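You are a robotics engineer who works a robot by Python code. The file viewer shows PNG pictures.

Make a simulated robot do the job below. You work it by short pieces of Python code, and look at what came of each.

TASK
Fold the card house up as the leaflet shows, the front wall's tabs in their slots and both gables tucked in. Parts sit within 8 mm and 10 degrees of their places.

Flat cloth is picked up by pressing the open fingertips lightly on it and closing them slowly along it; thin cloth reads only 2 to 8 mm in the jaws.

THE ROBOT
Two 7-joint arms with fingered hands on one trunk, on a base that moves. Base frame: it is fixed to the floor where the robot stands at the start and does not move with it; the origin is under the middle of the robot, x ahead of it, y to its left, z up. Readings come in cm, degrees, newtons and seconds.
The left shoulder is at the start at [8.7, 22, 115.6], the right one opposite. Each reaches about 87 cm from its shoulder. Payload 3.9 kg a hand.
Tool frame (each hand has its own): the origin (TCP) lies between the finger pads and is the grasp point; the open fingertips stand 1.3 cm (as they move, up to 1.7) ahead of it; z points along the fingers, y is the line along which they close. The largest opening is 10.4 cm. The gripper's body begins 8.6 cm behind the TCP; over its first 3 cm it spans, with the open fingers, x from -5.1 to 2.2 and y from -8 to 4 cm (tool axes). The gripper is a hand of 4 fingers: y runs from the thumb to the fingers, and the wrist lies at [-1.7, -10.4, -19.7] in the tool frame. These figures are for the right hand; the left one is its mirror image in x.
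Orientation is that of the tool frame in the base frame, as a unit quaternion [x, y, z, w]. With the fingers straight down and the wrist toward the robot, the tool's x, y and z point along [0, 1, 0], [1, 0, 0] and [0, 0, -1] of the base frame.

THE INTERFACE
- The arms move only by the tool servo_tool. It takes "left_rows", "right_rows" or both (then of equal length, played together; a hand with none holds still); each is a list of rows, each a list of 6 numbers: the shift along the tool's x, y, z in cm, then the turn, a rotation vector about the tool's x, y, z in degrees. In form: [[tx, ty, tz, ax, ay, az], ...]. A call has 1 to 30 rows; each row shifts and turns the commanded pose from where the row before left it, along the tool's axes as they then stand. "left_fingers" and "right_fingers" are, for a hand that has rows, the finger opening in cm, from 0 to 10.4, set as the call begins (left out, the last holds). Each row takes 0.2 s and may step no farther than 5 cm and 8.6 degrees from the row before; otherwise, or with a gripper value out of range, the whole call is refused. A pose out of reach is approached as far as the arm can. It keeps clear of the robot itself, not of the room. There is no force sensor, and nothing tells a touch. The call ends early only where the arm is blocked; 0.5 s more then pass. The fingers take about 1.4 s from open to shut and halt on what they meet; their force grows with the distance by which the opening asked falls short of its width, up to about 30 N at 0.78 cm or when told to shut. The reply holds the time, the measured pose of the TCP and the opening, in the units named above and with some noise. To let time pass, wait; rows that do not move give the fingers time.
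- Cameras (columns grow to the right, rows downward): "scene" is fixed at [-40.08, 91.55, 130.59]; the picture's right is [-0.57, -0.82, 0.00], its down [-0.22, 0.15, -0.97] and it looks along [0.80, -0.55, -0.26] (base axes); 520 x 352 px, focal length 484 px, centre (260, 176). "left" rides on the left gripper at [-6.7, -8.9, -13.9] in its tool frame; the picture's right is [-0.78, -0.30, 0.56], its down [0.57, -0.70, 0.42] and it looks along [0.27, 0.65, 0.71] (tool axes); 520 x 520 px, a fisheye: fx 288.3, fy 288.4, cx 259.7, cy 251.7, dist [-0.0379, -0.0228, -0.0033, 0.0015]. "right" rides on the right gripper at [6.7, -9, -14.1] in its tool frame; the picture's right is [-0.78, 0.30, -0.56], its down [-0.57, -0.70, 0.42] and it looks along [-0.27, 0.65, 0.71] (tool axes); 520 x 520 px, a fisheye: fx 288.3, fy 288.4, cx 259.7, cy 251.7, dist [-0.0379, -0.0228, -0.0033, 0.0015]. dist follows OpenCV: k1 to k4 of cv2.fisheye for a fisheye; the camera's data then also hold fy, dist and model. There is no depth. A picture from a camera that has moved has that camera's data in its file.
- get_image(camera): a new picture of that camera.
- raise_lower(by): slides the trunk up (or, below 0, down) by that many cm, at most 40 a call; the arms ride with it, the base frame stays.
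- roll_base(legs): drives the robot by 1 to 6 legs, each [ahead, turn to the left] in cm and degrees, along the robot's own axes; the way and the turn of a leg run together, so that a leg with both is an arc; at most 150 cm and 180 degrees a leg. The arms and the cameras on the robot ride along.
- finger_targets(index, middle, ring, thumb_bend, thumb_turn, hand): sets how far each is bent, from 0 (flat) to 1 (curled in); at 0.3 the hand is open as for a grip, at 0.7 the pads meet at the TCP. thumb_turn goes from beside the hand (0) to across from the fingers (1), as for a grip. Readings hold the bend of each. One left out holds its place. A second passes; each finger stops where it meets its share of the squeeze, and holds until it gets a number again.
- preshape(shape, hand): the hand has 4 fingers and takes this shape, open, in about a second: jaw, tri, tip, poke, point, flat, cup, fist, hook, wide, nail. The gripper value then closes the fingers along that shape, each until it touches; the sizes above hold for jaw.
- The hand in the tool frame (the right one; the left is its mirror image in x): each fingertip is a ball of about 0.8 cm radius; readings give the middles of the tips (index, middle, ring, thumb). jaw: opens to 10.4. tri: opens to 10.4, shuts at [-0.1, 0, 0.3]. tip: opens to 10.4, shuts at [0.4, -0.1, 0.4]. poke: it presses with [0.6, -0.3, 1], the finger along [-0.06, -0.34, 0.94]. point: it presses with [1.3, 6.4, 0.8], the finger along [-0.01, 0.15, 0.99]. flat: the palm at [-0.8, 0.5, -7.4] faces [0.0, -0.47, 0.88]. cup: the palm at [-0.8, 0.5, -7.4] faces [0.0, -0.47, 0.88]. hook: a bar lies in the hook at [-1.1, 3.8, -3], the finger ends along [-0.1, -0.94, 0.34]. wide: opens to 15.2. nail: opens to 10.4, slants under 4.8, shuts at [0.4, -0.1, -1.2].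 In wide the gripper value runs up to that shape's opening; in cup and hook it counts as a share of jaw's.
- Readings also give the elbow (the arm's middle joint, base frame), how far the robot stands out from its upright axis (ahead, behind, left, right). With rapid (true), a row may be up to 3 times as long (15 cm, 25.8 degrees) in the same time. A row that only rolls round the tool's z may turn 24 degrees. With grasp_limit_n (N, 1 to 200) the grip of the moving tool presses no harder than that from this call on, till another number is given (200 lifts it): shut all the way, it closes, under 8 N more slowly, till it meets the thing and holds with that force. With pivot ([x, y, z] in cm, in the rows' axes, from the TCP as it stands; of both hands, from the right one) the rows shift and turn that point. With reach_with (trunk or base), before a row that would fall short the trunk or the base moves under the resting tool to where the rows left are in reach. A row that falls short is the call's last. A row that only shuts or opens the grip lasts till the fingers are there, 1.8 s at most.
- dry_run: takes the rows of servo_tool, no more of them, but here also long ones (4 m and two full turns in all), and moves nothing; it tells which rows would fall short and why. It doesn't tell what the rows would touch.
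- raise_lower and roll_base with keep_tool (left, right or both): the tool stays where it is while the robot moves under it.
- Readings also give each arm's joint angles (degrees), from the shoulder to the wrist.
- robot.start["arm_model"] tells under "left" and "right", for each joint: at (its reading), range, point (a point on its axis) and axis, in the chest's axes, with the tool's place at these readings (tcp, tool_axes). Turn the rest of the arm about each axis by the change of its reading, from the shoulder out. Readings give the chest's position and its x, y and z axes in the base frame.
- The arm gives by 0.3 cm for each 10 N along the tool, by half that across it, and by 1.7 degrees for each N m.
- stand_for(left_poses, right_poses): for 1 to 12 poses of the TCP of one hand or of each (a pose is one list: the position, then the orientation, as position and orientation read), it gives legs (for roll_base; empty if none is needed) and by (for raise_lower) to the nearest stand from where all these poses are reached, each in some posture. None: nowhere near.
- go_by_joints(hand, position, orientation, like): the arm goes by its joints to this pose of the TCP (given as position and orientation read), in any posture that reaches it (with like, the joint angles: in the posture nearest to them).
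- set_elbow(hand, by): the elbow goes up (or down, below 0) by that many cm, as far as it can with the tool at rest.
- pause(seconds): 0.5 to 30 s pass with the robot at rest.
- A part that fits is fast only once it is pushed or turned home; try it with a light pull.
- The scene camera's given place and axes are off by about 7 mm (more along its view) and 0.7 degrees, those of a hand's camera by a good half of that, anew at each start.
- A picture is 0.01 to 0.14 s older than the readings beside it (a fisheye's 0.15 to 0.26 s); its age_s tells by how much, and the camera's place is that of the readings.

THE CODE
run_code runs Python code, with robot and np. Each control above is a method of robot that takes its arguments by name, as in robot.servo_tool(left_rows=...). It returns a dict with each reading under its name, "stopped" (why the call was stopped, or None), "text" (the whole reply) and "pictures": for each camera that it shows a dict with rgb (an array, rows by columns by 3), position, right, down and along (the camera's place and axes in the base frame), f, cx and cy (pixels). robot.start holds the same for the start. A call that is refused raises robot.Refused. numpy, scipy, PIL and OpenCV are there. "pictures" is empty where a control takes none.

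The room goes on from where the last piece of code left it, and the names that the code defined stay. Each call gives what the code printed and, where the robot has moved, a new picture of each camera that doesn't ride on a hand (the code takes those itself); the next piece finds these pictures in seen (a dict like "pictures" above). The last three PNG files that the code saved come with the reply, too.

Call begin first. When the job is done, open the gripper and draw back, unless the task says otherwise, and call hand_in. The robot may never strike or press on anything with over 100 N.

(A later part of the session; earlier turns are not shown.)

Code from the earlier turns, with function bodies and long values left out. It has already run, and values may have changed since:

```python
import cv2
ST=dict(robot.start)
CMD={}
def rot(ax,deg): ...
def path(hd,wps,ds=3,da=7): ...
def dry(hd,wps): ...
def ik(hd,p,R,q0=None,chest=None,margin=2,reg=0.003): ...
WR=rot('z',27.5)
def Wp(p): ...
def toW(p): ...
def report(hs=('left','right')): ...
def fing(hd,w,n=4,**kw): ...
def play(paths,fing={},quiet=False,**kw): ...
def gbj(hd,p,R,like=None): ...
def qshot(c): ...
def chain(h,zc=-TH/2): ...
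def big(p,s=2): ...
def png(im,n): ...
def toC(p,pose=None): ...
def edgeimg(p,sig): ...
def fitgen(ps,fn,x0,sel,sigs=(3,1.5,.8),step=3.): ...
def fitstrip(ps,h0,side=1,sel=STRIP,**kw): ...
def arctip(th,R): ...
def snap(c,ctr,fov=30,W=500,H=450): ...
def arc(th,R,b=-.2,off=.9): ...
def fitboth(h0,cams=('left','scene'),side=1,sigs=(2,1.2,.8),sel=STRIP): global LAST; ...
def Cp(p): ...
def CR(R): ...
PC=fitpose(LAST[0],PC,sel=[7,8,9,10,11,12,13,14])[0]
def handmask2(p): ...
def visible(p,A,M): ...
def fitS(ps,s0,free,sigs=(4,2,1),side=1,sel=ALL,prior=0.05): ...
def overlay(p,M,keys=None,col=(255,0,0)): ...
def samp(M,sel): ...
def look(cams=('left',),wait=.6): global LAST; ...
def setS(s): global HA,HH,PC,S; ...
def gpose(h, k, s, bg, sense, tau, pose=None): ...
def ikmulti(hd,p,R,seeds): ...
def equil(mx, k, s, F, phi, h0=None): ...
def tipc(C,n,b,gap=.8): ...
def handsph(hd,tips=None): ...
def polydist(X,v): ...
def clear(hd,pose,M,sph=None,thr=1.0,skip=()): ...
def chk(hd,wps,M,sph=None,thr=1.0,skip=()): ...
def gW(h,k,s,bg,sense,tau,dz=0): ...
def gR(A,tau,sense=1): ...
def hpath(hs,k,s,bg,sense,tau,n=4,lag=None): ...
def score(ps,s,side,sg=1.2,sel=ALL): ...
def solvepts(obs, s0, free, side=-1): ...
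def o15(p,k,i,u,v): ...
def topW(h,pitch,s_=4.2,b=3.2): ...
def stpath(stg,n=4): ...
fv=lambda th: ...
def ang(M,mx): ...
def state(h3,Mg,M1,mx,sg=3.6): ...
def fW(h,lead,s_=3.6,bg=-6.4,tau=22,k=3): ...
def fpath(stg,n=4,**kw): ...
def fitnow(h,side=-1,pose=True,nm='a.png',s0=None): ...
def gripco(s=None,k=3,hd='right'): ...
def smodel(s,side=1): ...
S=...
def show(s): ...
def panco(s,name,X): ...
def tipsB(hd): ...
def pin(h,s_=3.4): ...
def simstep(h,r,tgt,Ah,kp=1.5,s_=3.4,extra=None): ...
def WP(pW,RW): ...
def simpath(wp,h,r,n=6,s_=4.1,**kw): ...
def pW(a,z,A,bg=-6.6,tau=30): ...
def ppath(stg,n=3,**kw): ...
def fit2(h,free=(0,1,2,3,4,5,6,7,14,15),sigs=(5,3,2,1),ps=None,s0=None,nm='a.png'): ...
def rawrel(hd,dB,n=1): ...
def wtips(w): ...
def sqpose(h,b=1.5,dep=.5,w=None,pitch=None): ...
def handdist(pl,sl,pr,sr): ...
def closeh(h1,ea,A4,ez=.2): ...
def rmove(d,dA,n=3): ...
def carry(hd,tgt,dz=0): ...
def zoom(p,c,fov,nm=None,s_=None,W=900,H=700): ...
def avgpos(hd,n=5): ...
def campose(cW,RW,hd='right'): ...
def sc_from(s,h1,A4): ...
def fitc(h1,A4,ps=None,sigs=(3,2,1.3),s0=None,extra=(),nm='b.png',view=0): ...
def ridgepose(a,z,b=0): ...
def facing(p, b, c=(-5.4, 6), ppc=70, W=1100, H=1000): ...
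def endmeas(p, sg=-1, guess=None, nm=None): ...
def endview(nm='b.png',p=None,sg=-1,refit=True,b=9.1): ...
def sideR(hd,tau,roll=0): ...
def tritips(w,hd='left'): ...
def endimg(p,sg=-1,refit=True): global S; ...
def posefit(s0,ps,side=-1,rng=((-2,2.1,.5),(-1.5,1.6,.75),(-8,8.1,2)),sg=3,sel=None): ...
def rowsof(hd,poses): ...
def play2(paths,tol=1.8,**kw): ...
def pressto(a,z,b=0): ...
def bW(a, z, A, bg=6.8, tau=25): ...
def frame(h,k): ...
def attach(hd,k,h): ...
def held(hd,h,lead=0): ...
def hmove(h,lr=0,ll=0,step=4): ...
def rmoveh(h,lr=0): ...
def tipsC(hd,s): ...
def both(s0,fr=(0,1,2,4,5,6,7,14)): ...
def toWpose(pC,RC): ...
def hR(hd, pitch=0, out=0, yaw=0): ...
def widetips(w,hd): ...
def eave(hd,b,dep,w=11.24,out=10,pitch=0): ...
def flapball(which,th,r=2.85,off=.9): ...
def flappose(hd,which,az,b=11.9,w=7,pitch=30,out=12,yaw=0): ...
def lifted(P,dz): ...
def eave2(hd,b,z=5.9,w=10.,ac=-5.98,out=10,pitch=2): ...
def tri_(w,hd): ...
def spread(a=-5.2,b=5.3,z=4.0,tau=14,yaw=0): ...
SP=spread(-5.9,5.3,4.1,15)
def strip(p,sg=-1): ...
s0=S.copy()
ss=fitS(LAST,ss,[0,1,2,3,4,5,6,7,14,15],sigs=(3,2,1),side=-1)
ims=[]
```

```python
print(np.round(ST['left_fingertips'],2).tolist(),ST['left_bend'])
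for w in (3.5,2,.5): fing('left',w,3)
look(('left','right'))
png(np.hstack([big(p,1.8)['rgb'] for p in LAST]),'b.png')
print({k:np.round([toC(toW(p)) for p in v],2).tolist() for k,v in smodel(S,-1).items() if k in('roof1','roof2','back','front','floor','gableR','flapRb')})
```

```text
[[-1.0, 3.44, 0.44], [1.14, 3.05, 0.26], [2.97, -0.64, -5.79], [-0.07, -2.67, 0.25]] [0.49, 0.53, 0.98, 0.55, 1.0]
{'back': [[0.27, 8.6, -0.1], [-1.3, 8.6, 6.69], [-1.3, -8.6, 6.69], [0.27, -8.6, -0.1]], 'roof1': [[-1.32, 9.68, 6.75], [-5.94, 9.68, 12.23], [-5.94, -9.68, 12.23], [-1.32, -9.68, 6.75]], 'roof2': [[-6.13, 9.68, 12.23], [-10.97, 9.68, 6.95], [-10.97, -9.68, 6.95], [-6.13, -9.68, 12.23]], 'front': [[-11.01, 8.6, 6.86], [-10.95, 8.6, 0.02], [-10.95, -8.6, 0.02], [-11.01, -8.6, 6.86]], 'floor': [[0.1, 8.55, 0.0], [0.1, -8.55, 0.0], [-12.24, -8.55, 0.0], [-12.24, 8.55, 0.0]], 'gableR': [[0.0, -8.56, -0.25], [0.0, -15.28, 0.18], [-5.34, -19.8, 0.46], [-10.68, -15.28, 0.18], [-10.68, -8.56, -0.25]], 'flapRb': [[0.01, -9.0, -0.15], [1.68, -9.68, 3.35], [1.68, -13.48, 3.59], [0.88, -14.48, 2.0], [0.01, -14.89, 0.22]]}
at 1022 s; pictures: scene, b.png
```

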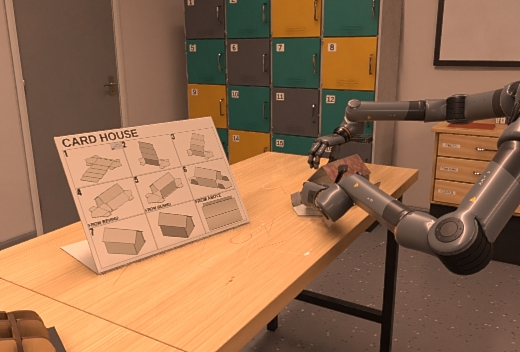

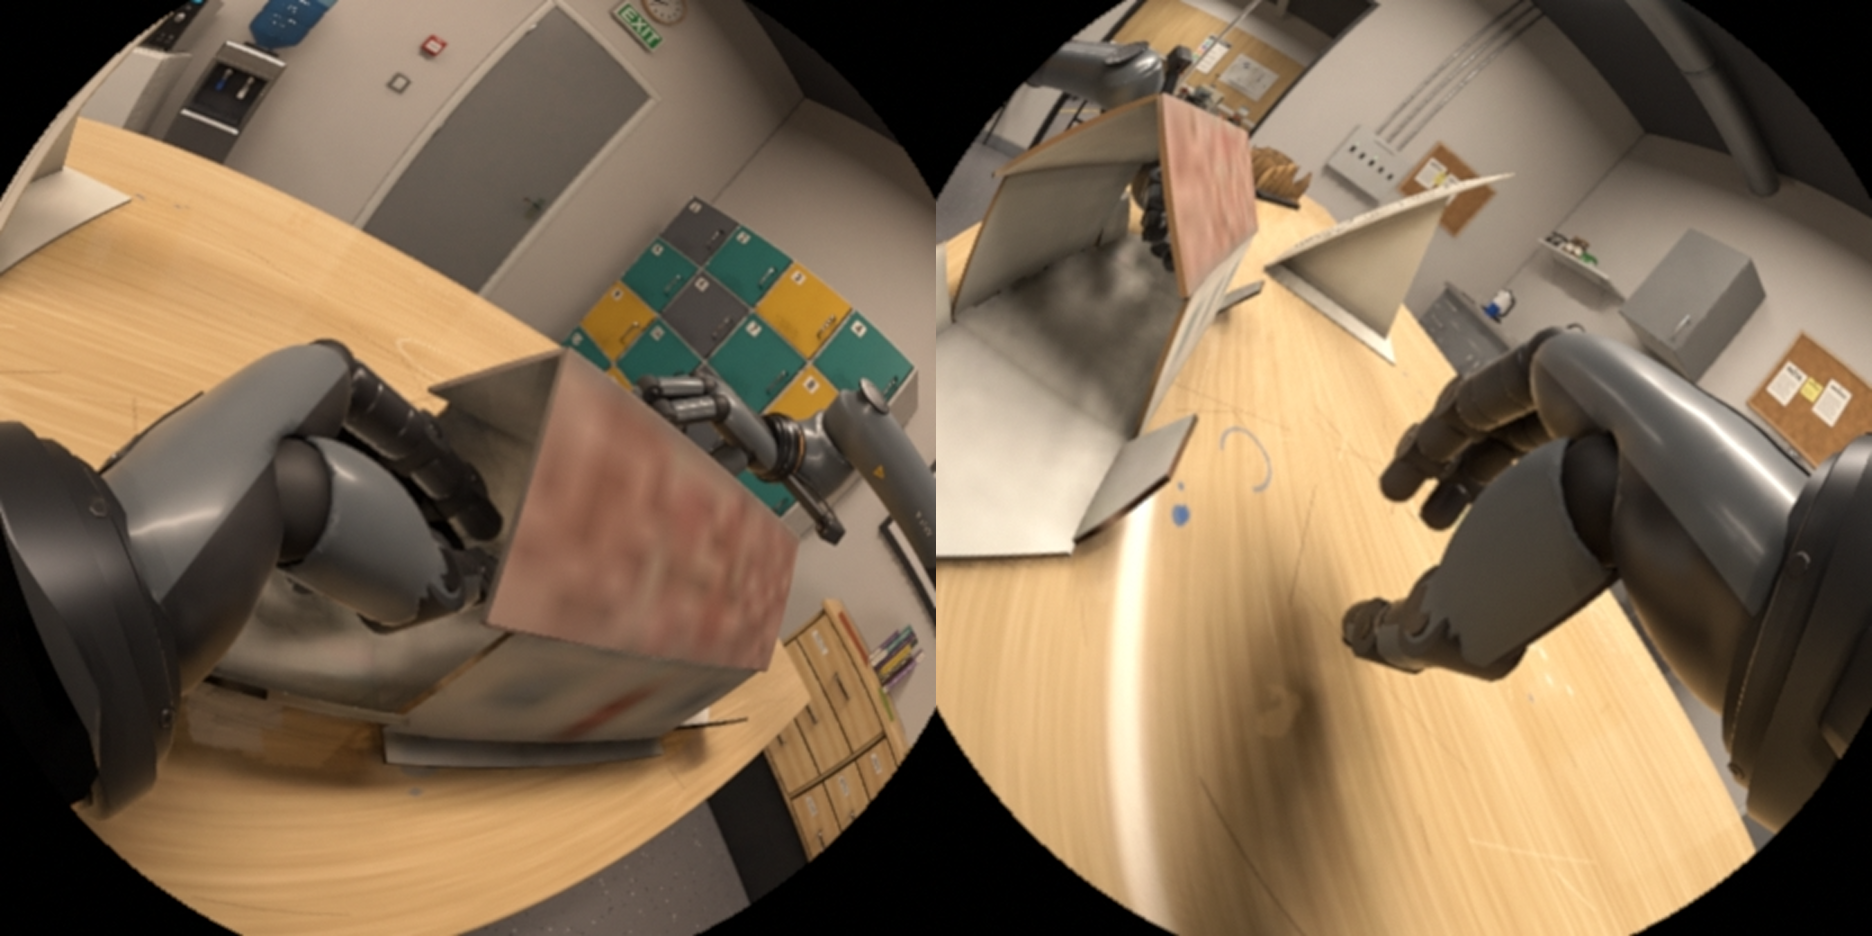

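```python
L_,R_=LAST
def ob(p,lst,k=1.8,off=0): return [(p,n,i,(u-off)/k,v/k) for n,i,u,v in lst]
obs=ob(R_,[('roof1',2,1160,96),('roof1',3,1186,297),('roof1',1,1248,130),('roof1',0,1257,230),('roof2',2,993,174),('back',3,1140,432),('front',2,953,318),('gableR',1,1073,551),('flapRb',1,1196,415)],off=936)
obs+=ob(L_,[('roof1',0,430,390),('roof2',0,568,348),('roof2',1,490,625),('roof2',2,767,670),('roof2',3,799,538),('floor',3,387,762),('floor',2,662,752),('front',1,407,712)])
s0=S.copy();s0[:3]=[-4,-4,-15]
ss=solvepts(obs,s0,[0,1,2,4,5,6,7,9,12]);show(ss)
s2=fitS(LAST,ss,[0,1,2,4,5,6,7,9,12],sigs=(2,1),side=-1);show(s2)
png(np.hstack([overlay(big(p,1.8),smodel(s2,-1)) for p in LAST]),'a.png')
```

```text
rms 2.81
pose [ -4.22  -4.88 -12.37   0.28] h [98.3 35.6 91.1 49.5] A [ 98.3 133.9 225.  274.5] g [1. 3.] fl [66. 70. 63. 69.] tilt [0. 0.]
pose [ -4.19  -4.79 -12.38   0.28] h [98.7 35.4 91.4 47.3] A [ 98.7 134.  225.5 272.8] g [1. 2.] fl [66. 70. 66. 69.] tilt [0. 0.]
at 1022 s; pictures: a.png
```

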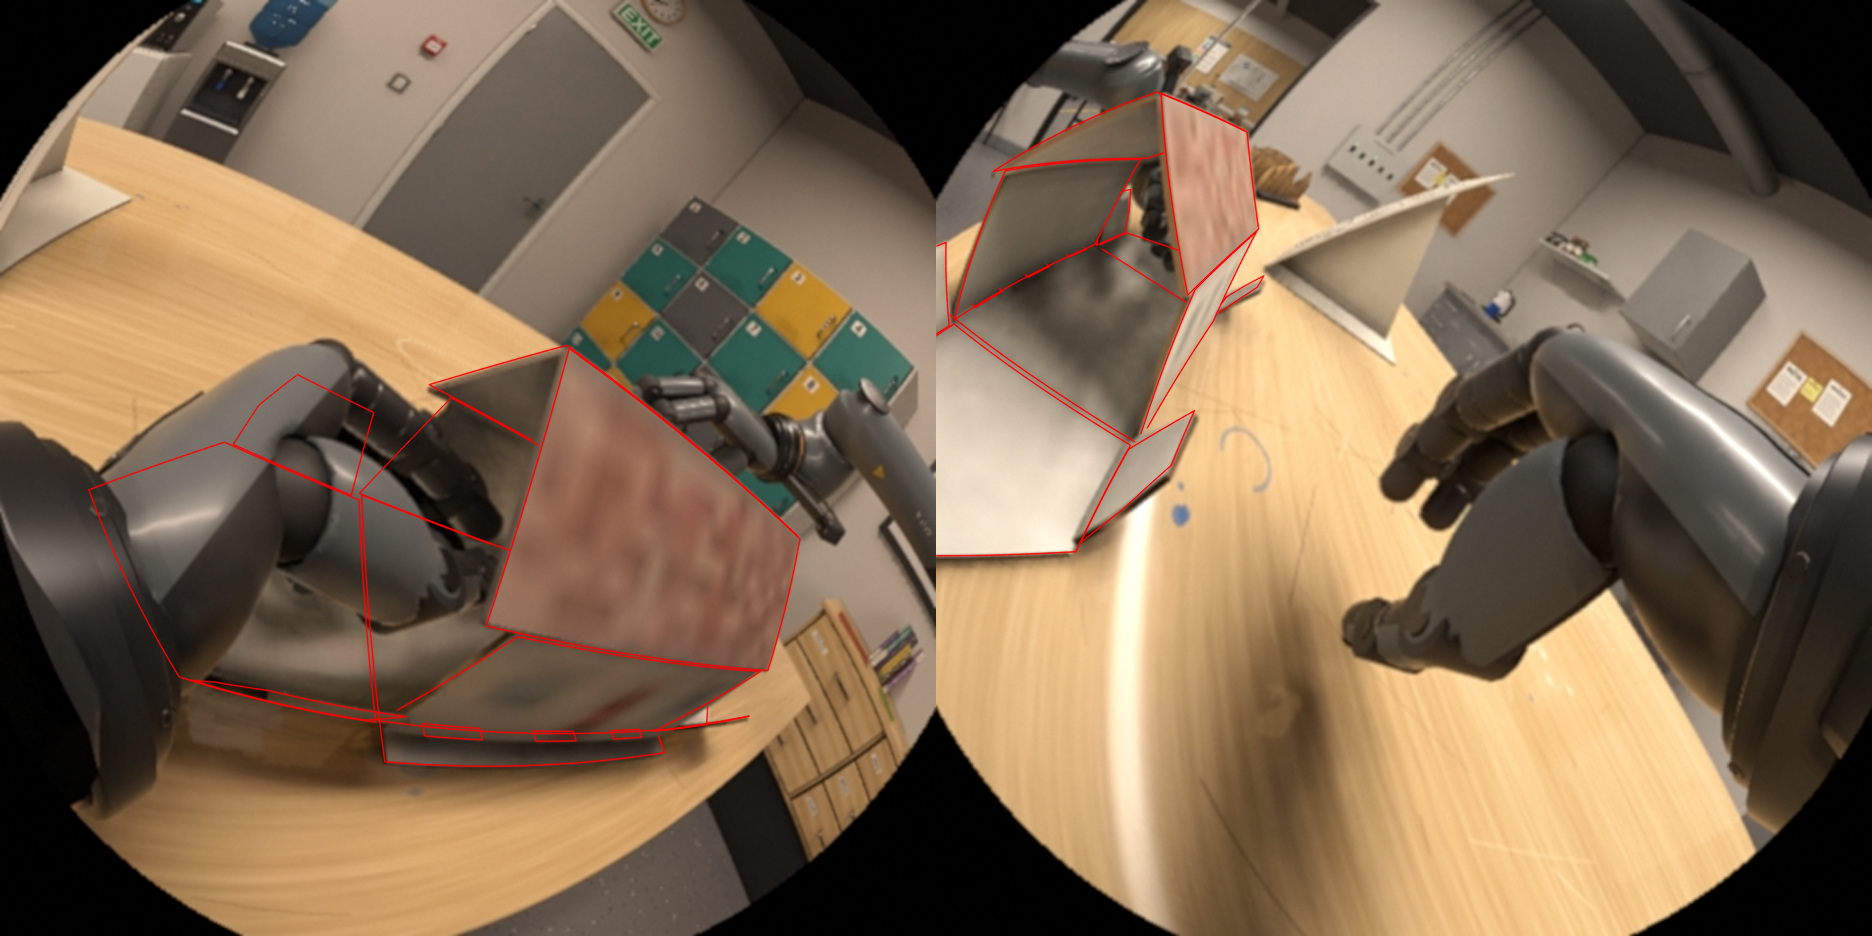

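```python
setS(s2);print(toC(toW(CMD['left'][0])))
p,R=CMD['left'];pc=np.array(toC(toW(p)));pc[1]=5.3;pc[0]=-5.3
pn=Wp(Cp([pc[0],pc[1],0]));pn[2]=p[2]
print(clear('left',(pn,R),smodel(S,-1),handsph('left'),thr=1))
play({'left':path('left',[(pn,R)],ds=.5)})
ims=[]
for w in (4.5,6.3):
    fing('left',w,5);report(['left']);print(np.round(ST['left_fingertips'],2).tolist())
look(('left','right'),wait=.5)
ss=fitS(LAST,S,[0,1,2,3,4,5,6,7,14,15],sigs=(4,3,2,1),side=-1);show(ss)
png(np.hstack([overlay(big(p,1.8),smodel(ss,-1)) for p in LAST]),'a.png')
```

```text
pose [ -4.19  -4.79 -12.38   0.28] h [98.7 35.4 91.4 47.3] A [ 98.7 134.  225.5 272.8] g [1. 2.] fl [66. 70. 66. 69.] tilt [0. 0.]
[-5.22  6.31  3.82]
{'index-back': 0.9, 'index-roof1': 0.9, 'thumb-roof2': 0.2, 'thumb-front': 0.1, 'ring-gableL': 0.7, 'ring-table': 0.8}
left W [-8.39  1.7   4.15] err [-0.17  0.18  0.05] 0.2deg w 0.32 q [18, 42, -34, 108, 80, -22, 45] t 1023.1
left W [-8.38  1.72  4.17] err [-0.15  0.2   0.07] 0.1deg w 4.35 q [18, 42, -34, 108, 80, -22, 45] t 1025.3
[[-0.99, 2.98, 0.33], [1.08, 2.88, 0.49], [2.97, -0.69, -5.45], [0.0, -3.09, 0.34]]
left W [-8.38  1.73  4.17] err [-0.15  0.21  0.07] 0.2deg w 4.52 q [18, 42, -34, 108, 80, -22, 45] t 1027.2
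[[-1.01, 3.4, 0.43], [1.1, 3.03, 0.33], [2.96, -0.72, -6.02], [-0.11, -2.75, 0.36]]
pose [ -4.4   -4.95 -13.84   0.1 ] h [102.4  30.6  85.4  60.2] A [102.4 132.9 218.3 278.6] g [1. 2.] fl [66. 70. 66. 69.] tilt [1.7 1.6]
at 1028 s; pictures: scene, a.png
```

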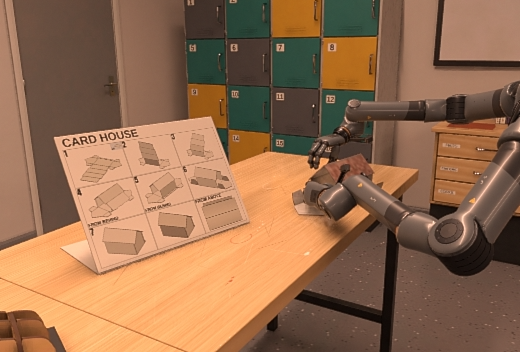

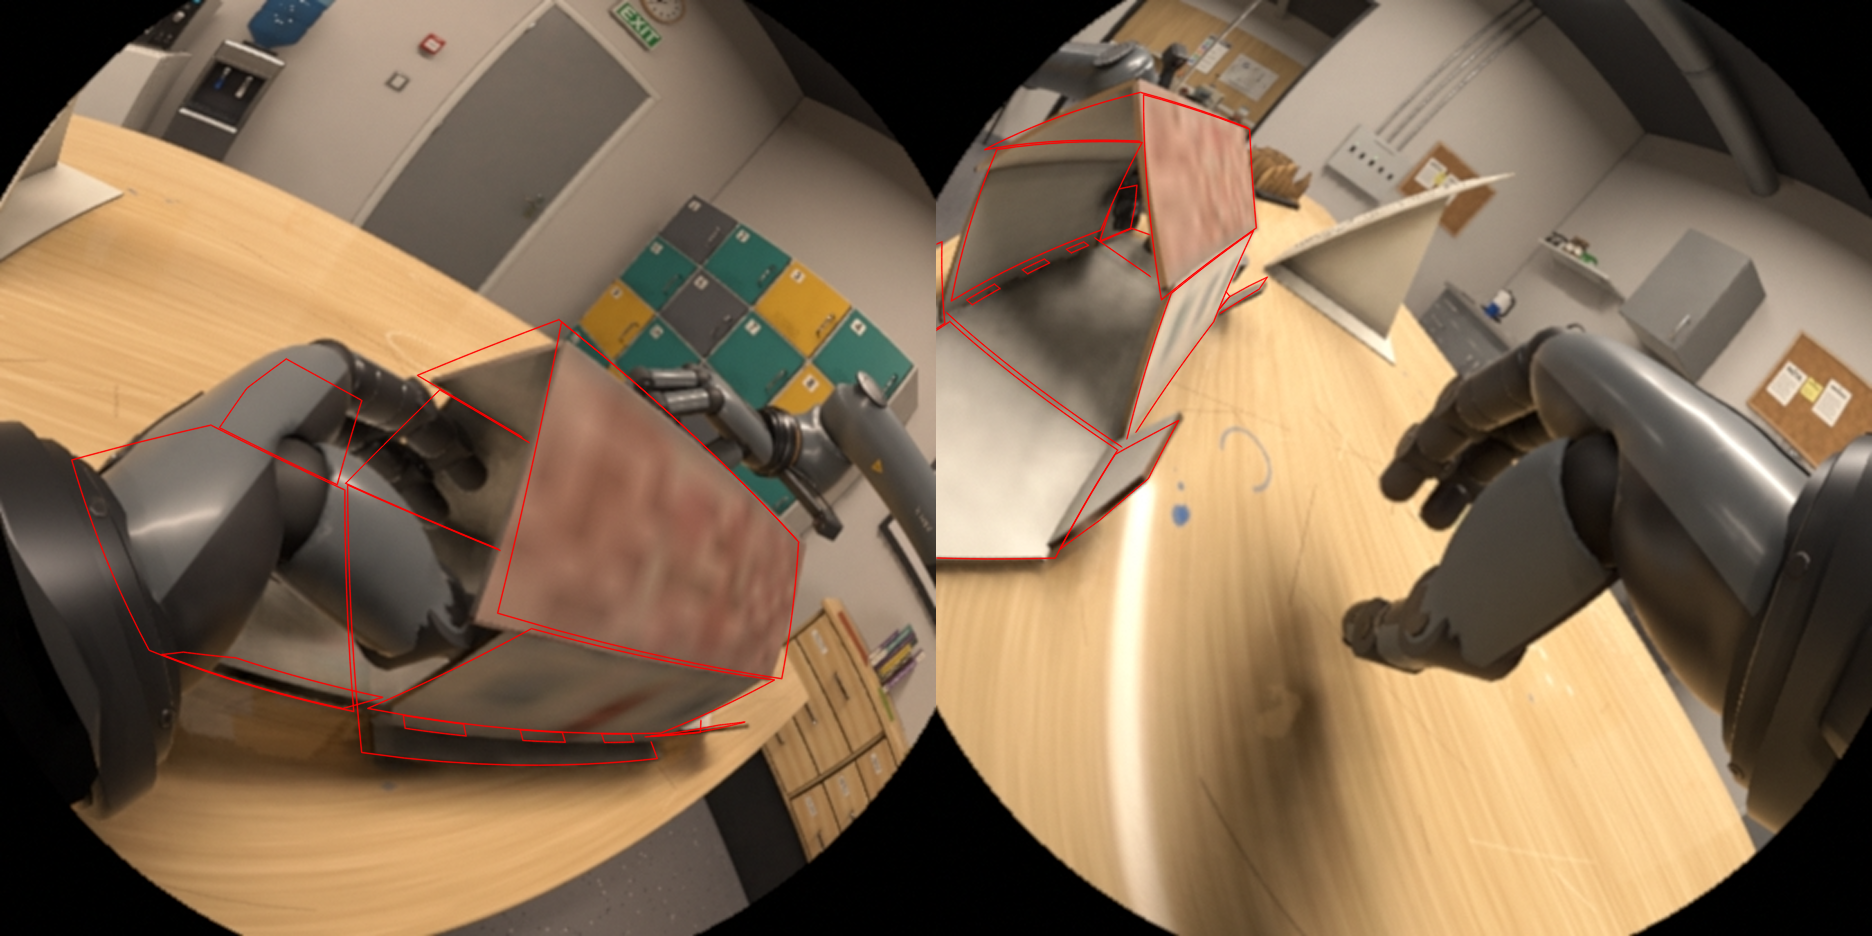

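```python
for w in (3.5,2,.5): fing('left',w,3)
p,R=CMD['left']
d=WR@rot('z',-12)@np.array([0,1.,0])
play({'left':path('left',[(p+d*4+[0,0,.6],R),(p+d*7+[0,0,3],R)],ds=1)})
look(('left','right'))
s0=S.copy();s0[:3]=[-4.4,-4.95,-13.8]
ss=fitS(LAST,s0,[0,1,2],sigs=(4,3,2,1),side=-1);show(ss)
ss=fitS(LAST,ss,[0,1,2,4,5,6,7,8,9,10,11,12],sigs=(2,1),side=-1);show(ss)
png(np.hstack([overlay(big(p,1.8),smodel(ss,-1)) for p in LAST]),'a.png')
```

```text
left W [-6.91  8.39  7.23] err [-0.13  0.02  0.13] 0.3deg w 0.54 q [16, 48, -23, 107, 97, -30, 34] t 1033.9
pose [ -4.83  -5.94 -15.14   0.28] h [98.7 35.4 91.4 47.3] A [ 98.7 134.  225.5 272.8] g [1. 2.] fl [66. 70. 66. 69.] tilt [0. 0.]
pose [ -4.76  -5.96 -15.23   0.28] h [99.4 34.9 90.2 46. ] A [ 99.4 134.2 224.5 270.5] g [2. 3.] fl [69. 68. 67. 69.] tilt [0. 0.]
at 1034 s; pictures: scene, a.png
```

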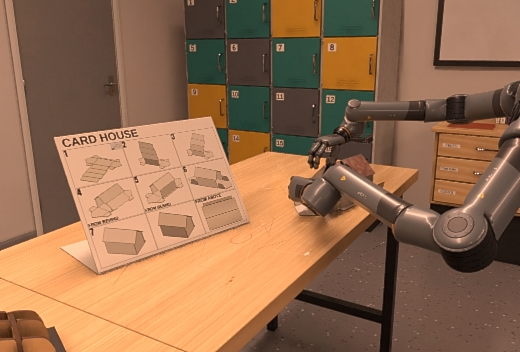

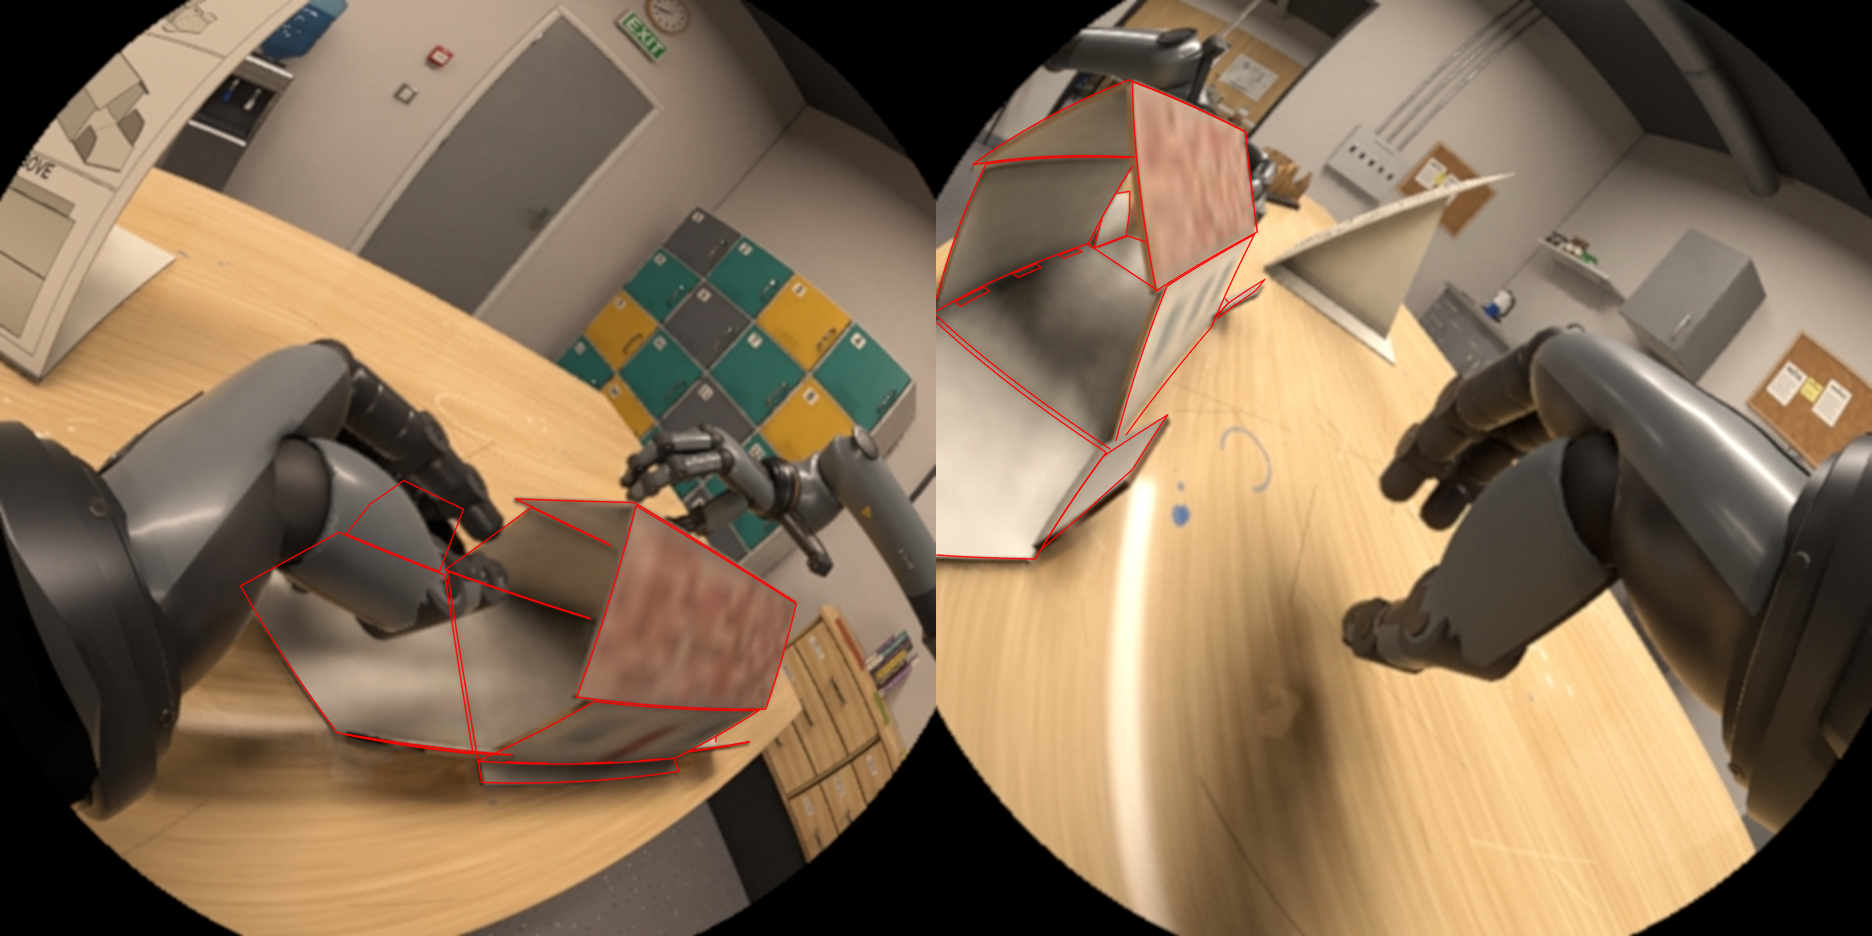

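```python
setS(ss);M=smodel(S,-1)
G=held('left',[99.2,35,90,46],-7)
print(toC(toW(G[0])))
fing('left',3,4);sph=handsph('left')
pre=(G[0]-G[1][:,2]*5.5,G[1])
r=chk('left',[pre,G],M,sph)
print(clear('left',G,M,handsph('left',tritips(0.2,'left')),thr=1))
```

```text
pose [ -4.76  -5.96 -15.23   0.28] h [99.4 34.9 90.2 46. ] A [ 99.4 134.2 224.5 270.5] g [2. 3.] fl [69. 68. 67. 69.] tilt [0. 0.]
[-0.62  7.1   4.91]
clear {'ring-flapLb': -0.5, 'middletip-flapLb': 0.9} ikerr 0.0 [ 30.  36. -29.  92.  97. -38.  15.]
{'index-back': 1.0, 'indextip-back': 0.0, 'middletip-back': 0.1, 'thumbtip-back': 0.2, 'indextip-roof1': 0.6, 'middle-flapLb': 0.8, 'ring-flapLb': -0.5}
at 1036 s; pictures: scene
```

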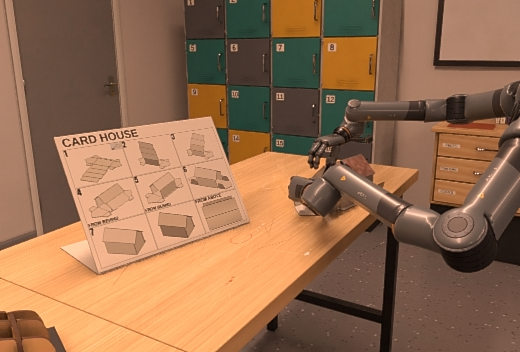

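```python
def wallpt(h1,s_): return .15+s_*np.cos(np.radians(h1)),.17+s_*np.sin(np.radians(h1))
for tau in (31,35):
    G=bW(*wallpt(99.2,5.0),99.2,bg=6.8,tau=tau);pre=(G[0]-G[1][:,2]*5.5,G[1])
    r=chk('left',[pre,G],M,sph);print(clear('left',G,M,handsph('left',tritips(0.2,'left')),thr=1))
for z,tau in ((3.1,30),(4.3,35),(4.6,38),(4.3,42)):
    for lead in (0,11):
        Gr=pW(-10.83,z,270.5+lead,tau=tau)
        print(z,tau,lead,clear('right',Gr,M,handsph('right',tritips(0.2,'right')),thr=.8),clear('right',Gr,M,handsph('right',tritips(3,'right')),thr=.8))
```

```text
clear {'ring-flapLb': -0.0} ikerr 0.0 [ 32.  40. -33.  96.  89. -35.  23.]
{'index-back': 0.9, 'indextip-back': 0.0, 'middletip-back': 0.0, 'thumbtip-back': 0.2, 'index-roof1': 1.0, 'indextip-roof1': 0.6, 'middle-flapLb': 0.9, 'ring-flapLb': 0.0}
clear {'ring-flapLb': 0.3} ikerr 0.0 [ 33.  41. -36.  98.  83. -34.  29.]
{'index-back': 0.9, 'indextip-back': 0.0, 'middletip-back': 0.0, 'thumbtip-back': 0.2, 'index-roof1': 1.0, 'indextip-roof1': 0.7, 'ring-flapLb': 0.4}
3.1 30 0 {'indextip-front': 0.5, 'middletip-front': 0.5, 'thumbtip-front': -0.3, 'ring-flapRf': 0.1, 'ringtip-flapRf': -0.4} {'ring-flapRf': 0.1, 'ringtip-flapRf': -0.4}
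3.1 30 11 {'indextip-front': 0.3, 'middletip-front': 0.6, 'thumbtip-front': -0.3, 'ring-flapRf': 0.2, 'ringtip-flapRf': -0.5} {'ring-flapRf': 0.2, 'ringtip-flapRf': -0.5}
4.3 35 0 {'index-roof2': 0.7, 'indextip-front': 0.5, 'middletip-front': 0.5, 'thumbtip-front': -0.3, 'ring-flapRf': 0.6, 'ringtip-flapRf': 0.5} {'ring-flapRf': 0.6, 'ringtip-flapRf': 0.5}
4.3 35 11 {'index-roof2': -0.1, 'indextip-front': 0.3, 'middletip-front': 0.6, 'thumbtip-front': -0.3, 'ring-flapRf': 0.7, 'ringtip-flapRf': 0.3} {'index-roof2': 0.2, 'ring-flapRf': 0.7, 'ringtip-flapRf': 0.3}
4.6 38 0 {'index-roof2': 0.3, 'indextip-front': 0.5, 'middletip-front': 0.5, 'thumbtip-front': -0.3} {'index-roof2': 0.7}
4.6 38 11 {'index-roof2': -0.5, 'indextip-front': 0.3, 'middletip-front': 0.6, 'thumbtip-front': -0.3} {'index-roof2': -0.2}
4.3 42 0 {'index-roof2': 0.2, 'indextip-front': 0.5, 'middletip-front': 0.5, 'thumbtip-front': -0.3} {'index-roof2': 0.5}
4.3 42 11 {'index-roof2': -0.7, 'indextip-front': 0.3, 'middletip-front': 0.6, 'thumbtip-front': -0.3} {'index-roof2': -0.4}
at 1036 s; pictures: none, as the robot has not moved
```

```python
G=bW(*wallpt(99.2,5.0),99.2,bg=6.8,tau=35);pre=(G[0]-G[1][:,2]*5.5,G[1])
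play({'left':path('left',[pre])});play({'left':path('left',[G],ds=1)})
print(tipsC('left',S).round(2).tolist())
fing('left',0,7,grasp_limit_n=30);report(['left']);print(tipsC('left',S).round(2).tolist())
look(('left','right'))
ss=fitS(LAST,S,[0,1,2,3,4,5,6,7,14,15],sigs=(3,2,1),side=-1);show(ss)
png(np.hstack([overlay(big(p,1.8),smodel(ss,-1)) for p in LAST]),'a.png')
```

```text
left W [-2.79  5.51  8.45] err [ 0.07 -0.01  0.04] 0.4deg w 2.94 q [33, 46, -30, 98, 90, -39, 24] t 1037.4
left W [-3.71  1.06  5.38] err [-0.15  0.02  0.09] 0.2deg w 2.94 q [33, 42, -36, 98, 83, -34, 28] t 1039.1
[[1.4, 6.26, 6.23], [1.63, 7.39, 4.63], [-1.6, 13.23, 5.93], [-3.22, 6.87, 4.74]]
left W [-3.67  1.05  5.41] err [-0.11  0.01  0.12] 0.3deg w 0.01 q [33, 42, -36, 98, 84, -34, 28] t 1041.7
[[-0.45, 6.34, 5.78], [-0.23, 7.49, 4.4], [-1.51, 14.05, 6.47], [-1.63, 6.89, 5.08]]
pose [ -4.99  -5.83 -15.63   0.22] h [100.9  33.6  91.9  44.9] A [100.9 134.5 226.4 271.3] g [2. 3.] fl [69. 68. 67. 69.] tilt [ 0.6 -0.5]
at 1042 s; pictures: scene, a.png
```

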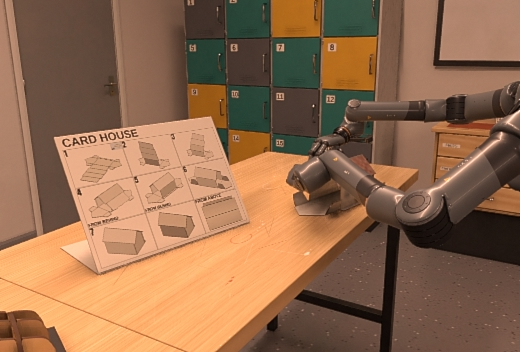

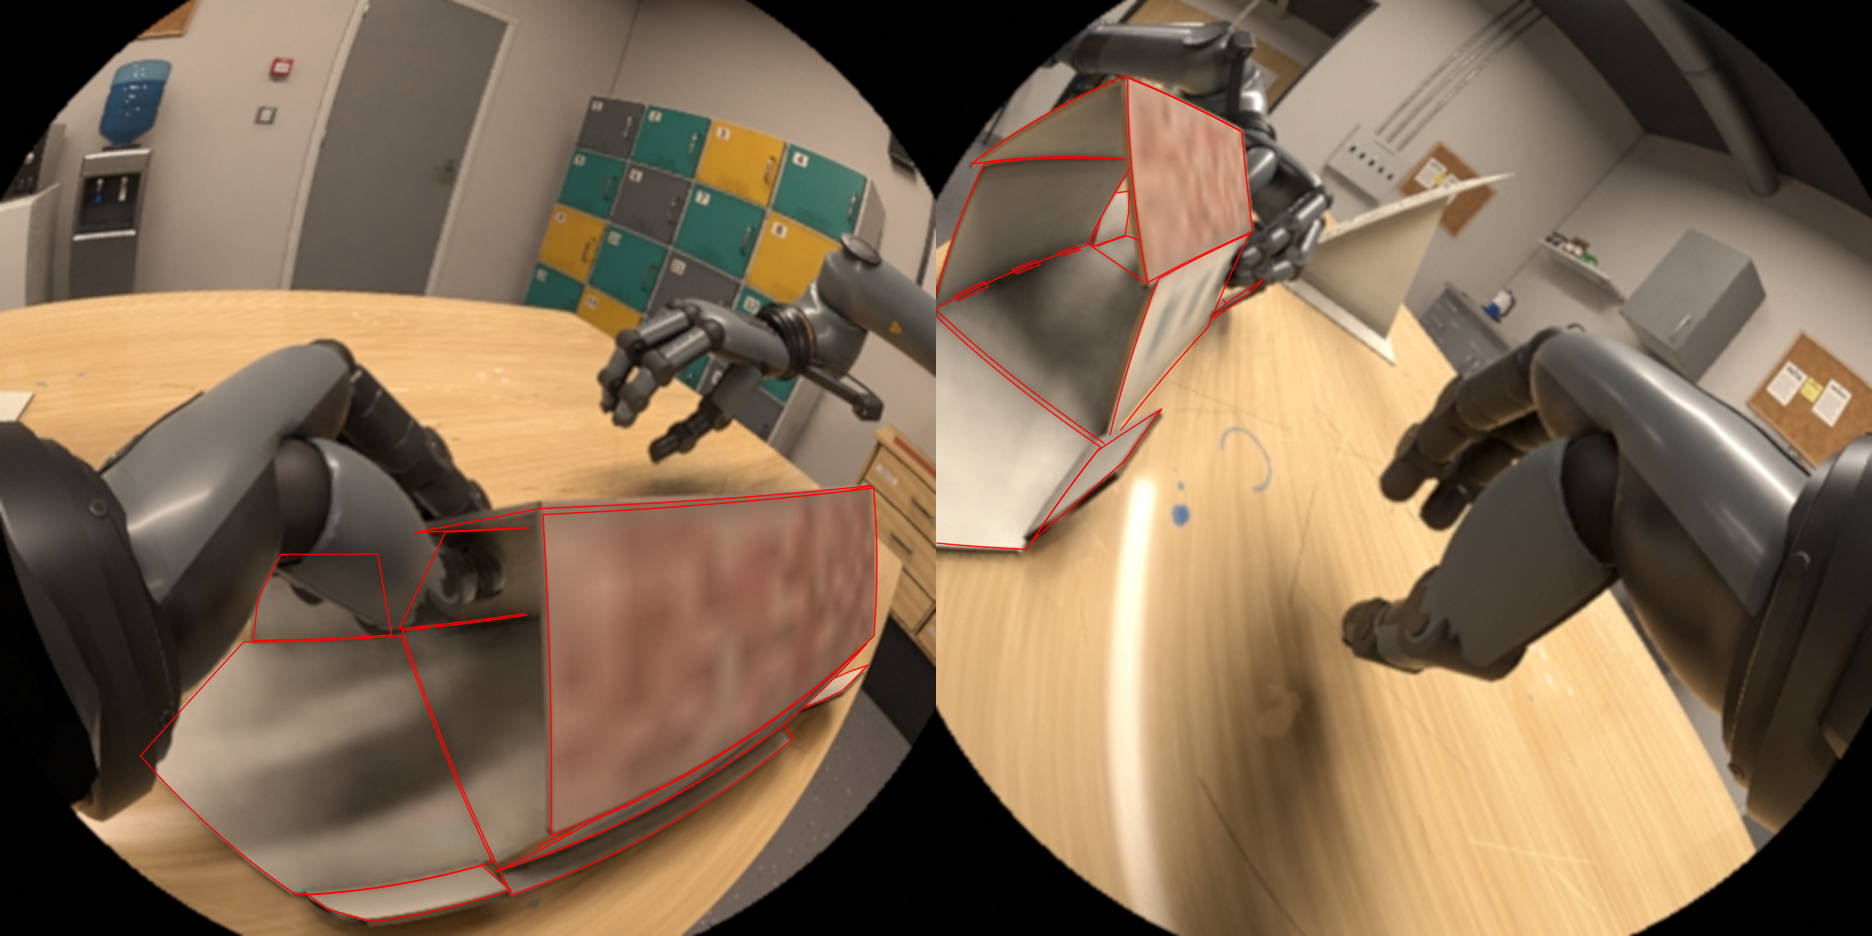

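```python
ss[3]=.28;ss[14:]=0;setS(ss)
p,R=CMD['right'];play({'right':path('right',[(p+WR@[-4,-5,8],R)])})
tgt=[-2.0,-2.3,0]
P=[carry('left',PC[:3],.3),carry('left',tgt,.3),carry('left',tgt,-.1)]
play({'left':path('left',P,ds=.6,da=2)})
look(('left','right'))
s0=S.copy();s0[:3]=tgt
ss=fitS(LAST,s0,[0,1,2],sigs=(5,3,2,1),side=-1);show(ss)
ss=fitS(LAST,ss,[0,1,2,4,5,6,7],sigs=(2,1),side=-1);show(ss)
png(np.hstack([overlay(big(p,1.8),smodel(ss,-1)) for p in LAST]),'a.png')
```

```text
pose [ -4.99  -5.83 -15.63   0.28] h [100.9  33.6  91.9  44.9] A [100.9 134.5 226.4 271.3] g [2. 3.] fl [69. 68. 67. 69.] tilt [0. 0.]
right W [ -1.3  -24.74  12.76] err [ 0.15  0.24 -0.1 ] 0.3deg w 3.99 q [54, 71, -46, 79, 140, -57, -66] t 1043.6
left W [-2.55  4.61  5.41] err [-0.08 -0.09  0.22] 0.3deg w 0.01 q [23, 40, -32, 105, 50, -31, 57] t 1045.8
pose [-2.35 -2.29 -1.82  0.28] h [100.9  33.6  91.9  44.9] A [100.9 134.5 226.4 271.3] g [2. 3.] fl [69. 68. 67. 69.] tilt [0. 0.]
pose [-2.36 -2.31 -1.79  0.28] h [98.  37.2 87.6 52. ] A [ 98.  135.2 222.7 274.7] g [2. 3.] fl [69. 68. 67. 69.] tilt [0. 0.]
at 1046 s; pictures: scene, a.png
```

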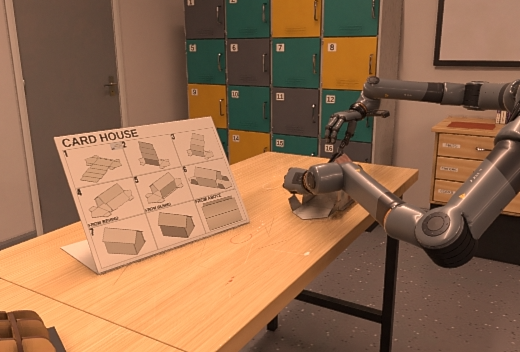

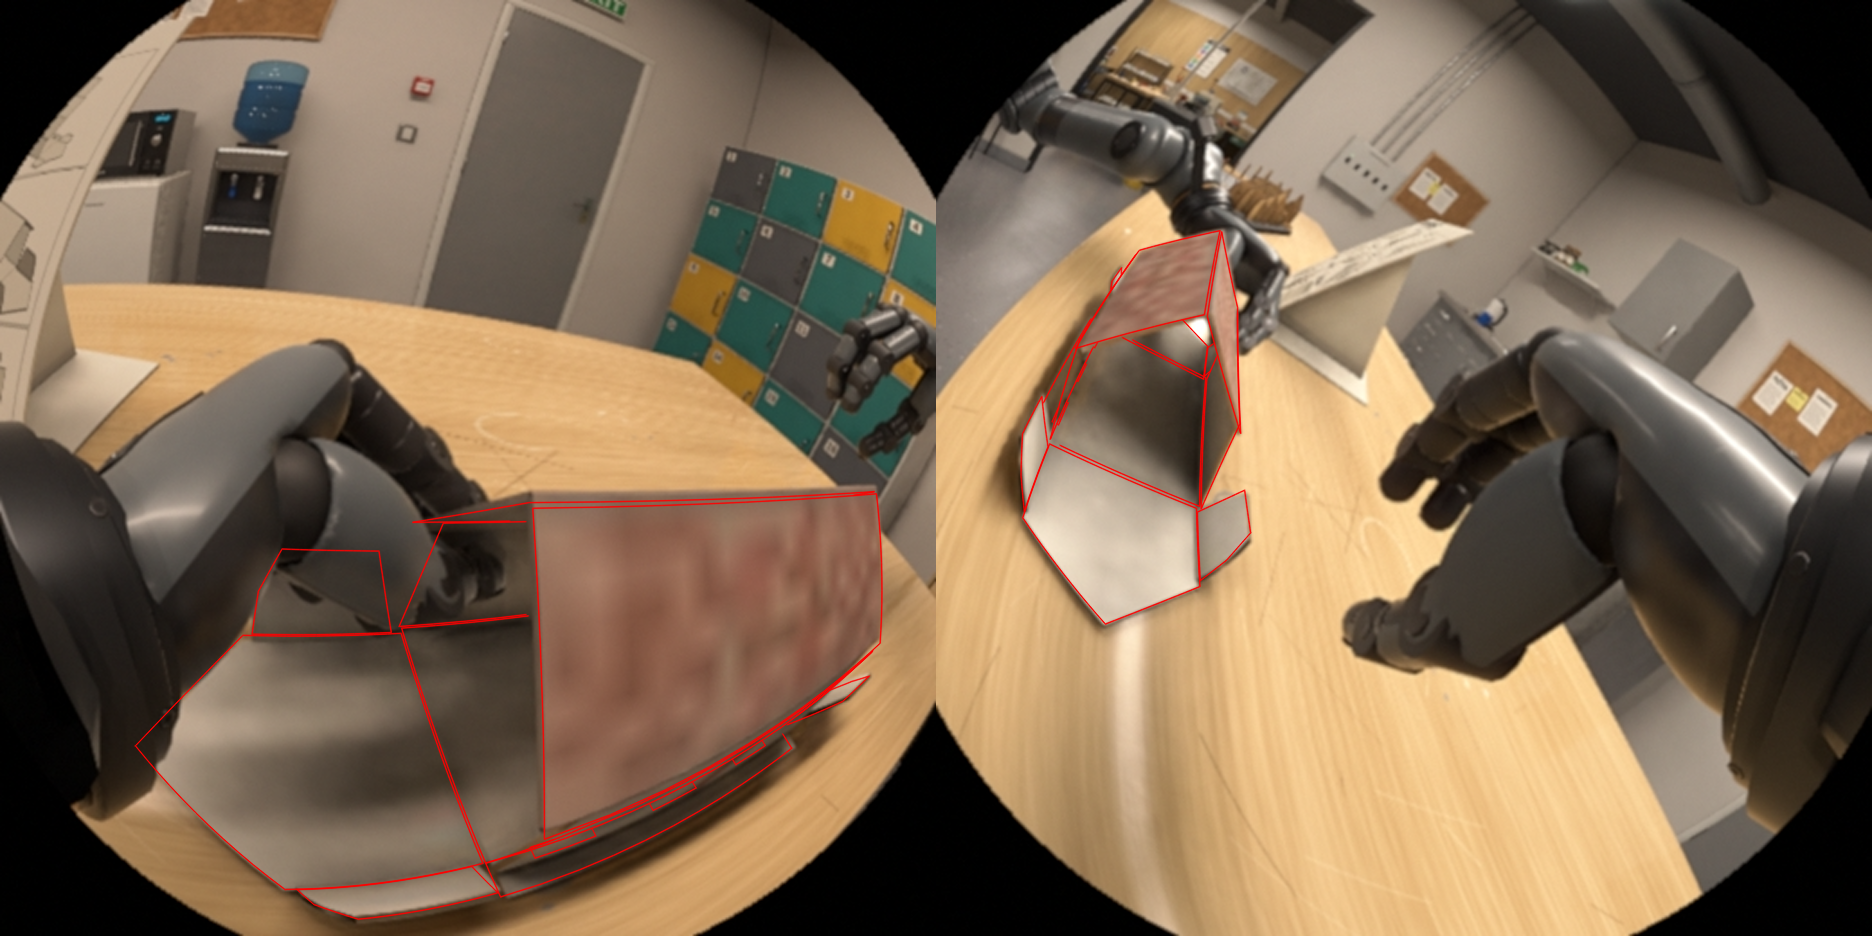

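```python
ss[4:8]=np.cumsum(closeh(99.3,-10.82,271,.03));setS(ss);M=smodel(S,-1)
fing('right',3,3)
Gr=pW(-10.85,3.95,271,bg=-6.75,tau=34);pre=(Gr[0]-Gr[1][:,2]*6,Gr[1])
wr=[lifted(pre,5),pre,Gr]
chk('right',wr,M);dry('right',wr)
q=ST['right_joint angles']
for ps in path('right',wr+[pW(-10.85,3.95,283,bg=-6.75,tau=34)],ds=4,da=12):
    q,e=ik('right',*ps,q);print(q.round(),round(e,2))
```

```text
pose [-2.36 -2.31 -1.79  0.28] h [99.3 34.1 91.9 45.7] A [ 99.3 133.4 225.3 271. ] g [2. 3.] fl [69. 68. 67. 69.] tilt [0. 0.]
clear {'indextip-roof2': 0.7, 'ring-flapRf': 0.3, 'ringtip-flapRf': 0.0} ikerr 0.01 [  86.   79. -108.  124.  152.   14.    7.]
every row is in reach
right fingertips at the last pose, as now bent (base frame): [[62.1, -10.0, 89.7], [62.6, -11.0, 88.0], [62.4, -17.6, 89.6], [58.2, -12.5, 88.9]]
[ 52.  75. -48.  87. 143. -49. -56.] 0.0
[ 51.  80. -50.  94. 146. -41. -45.] 0.0
[ 52.  84. -54. 102. 147. -33. -34.] 0.0
[ 54.  88. -59. 109. 147. -24. -22.] 0.0
[ 60.  92. -68. 117. 144. -15.  -7.] 0.0
[ 80.  95. -91. 124. 142.  -6.   8.] 0.01
[ 106.   93. -120.  128.  155.    2.    9.] 0.01
[  95.   92. -112.  127.  151.    4.   10.] 0.0
[  85.   90. -106.  126.  146.    5.   12.] 0.0
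[  87.   84. -108.  125.  148.   10.   10.] 0.0
[  87.   78. -109.  124.  151.   15.    8.] 0.0
[  78.   79. -106.  127.  135.   26.    9.] 0.0
at 1048 s; pictures: scene
```

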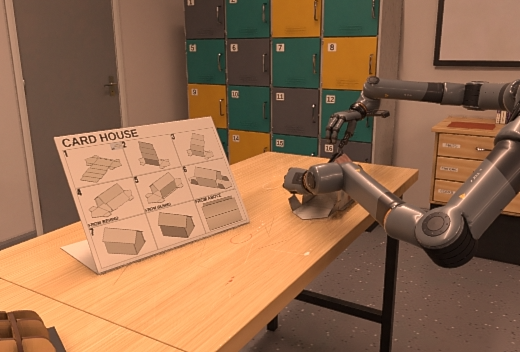

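```python
far=np.array([-10,-38,24.])
play({'right':path('right',[(Wp(far),CMD['right'][1])])})
q,e=ik('right',Wp(far),WR@hR('right',0,30),[30,60,-30,115,50,-50,50]);print(q.round(),e)
gbj('right',far,hR('right',0,30),like=q)
q=ST['right_joint angles']
for ps in path('right',wr+[pW(-10.85,3.95,283,bg=-6.75,tau=34)],ds=6,da=15):
    q,e=ik('right',*ps,q);print(q.round(),round(e,2))
chk('right',wr,M)
```

```text
right W [ -9.83 -37.99  23.71] err [ 0.17  0.01 -0.29] 0.3deg w 2.94 q [46, 91, -32, 79, 153, -74, -68] t 1050.0
[ 20.  69.  12. 104.  89. -80.  30.] 0.0021341058267157383
right W [ -9.99 -38.01  24.09] err [ 0.01 -0.01  0.09] 0.1deg w 2.94 q [17, 80, 8, 104, 98, -71, 29] t 1052.2
[ 11.  76.   9. 112.  96. -65.  36.] 0.0
[  8.  73.   7. 119.  92. -59.  42.] 0.0
[  6.  69.   3. 124.  86. -53.  49.] 0.0
[  5.  64.  -3. 129.  77. -47.  55.] 0.0
[  4.  57. -11. 131.  66. -43.  61.] 0.0
[  2.  54. -15. 127.  64. -39.  56.] 0.0
[  4.  44. -23. 125.  50. -39.  59.] 0.0
[ -1.  43. -24. 125.  45. -28.  51.] 0.0
clear {'indextip-roof2': 0.7, 'ring-flapRf': 0.3, 'ringtip-flapRf': 0.0} ikerr 0.0 [  4.  45. -24. 125.  50. -38.  60.]
at 1052 s; pictures: scene
```

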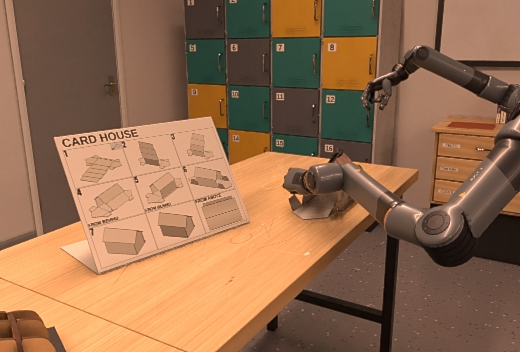

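```python
play({'right':path('right',wr[:2])})
Gr=pW(-10.85,4.05,271,bg=-6.85,tau=34)
play({'right':path('right',[Gr],ds=1)})
print(tipsC('right',S).round(2).tolist())
look(('left','right'))
ss=fitS(LAST,S,[0,1,2,4,5,6,7,13],sigs=(3,2,1),side=-1);show(ss)
png(np.hstack([overlay(big(p,1.8),smodel(ss,-1)) for p in LAST]),'a.png')
```

```text
right W [-13.65 -14.01   7.55] err [-0.01 -0.05  0.06] 0.1deg w 2.94 q [2, 56, -16, 128, 64, -36, 57] t 1055.0
right W [-13.5   -9.12   4.27] err [-0.07 -0.03  0.04] 0.1deg w 2.94 q [4, 47, -25, 125, 50, -37, 62] t 1056.7
[[-8.67, -6.3, 4.84], [-8.55, -7.45, 3.15], [-11.67, -13.32, 4.8], [-13.33, -6.9, 4.08]]
pose [-2.43 -2.37 -1.27  0.28] h [94.1 40.2 87.4 48.5] A [ 94.1 134.4 221.7 270.2] g [2. 3.] fl [69. 68. 67. 64.] tilt [0. 0.]
at 1057 s; pictures: scene, a.png
```

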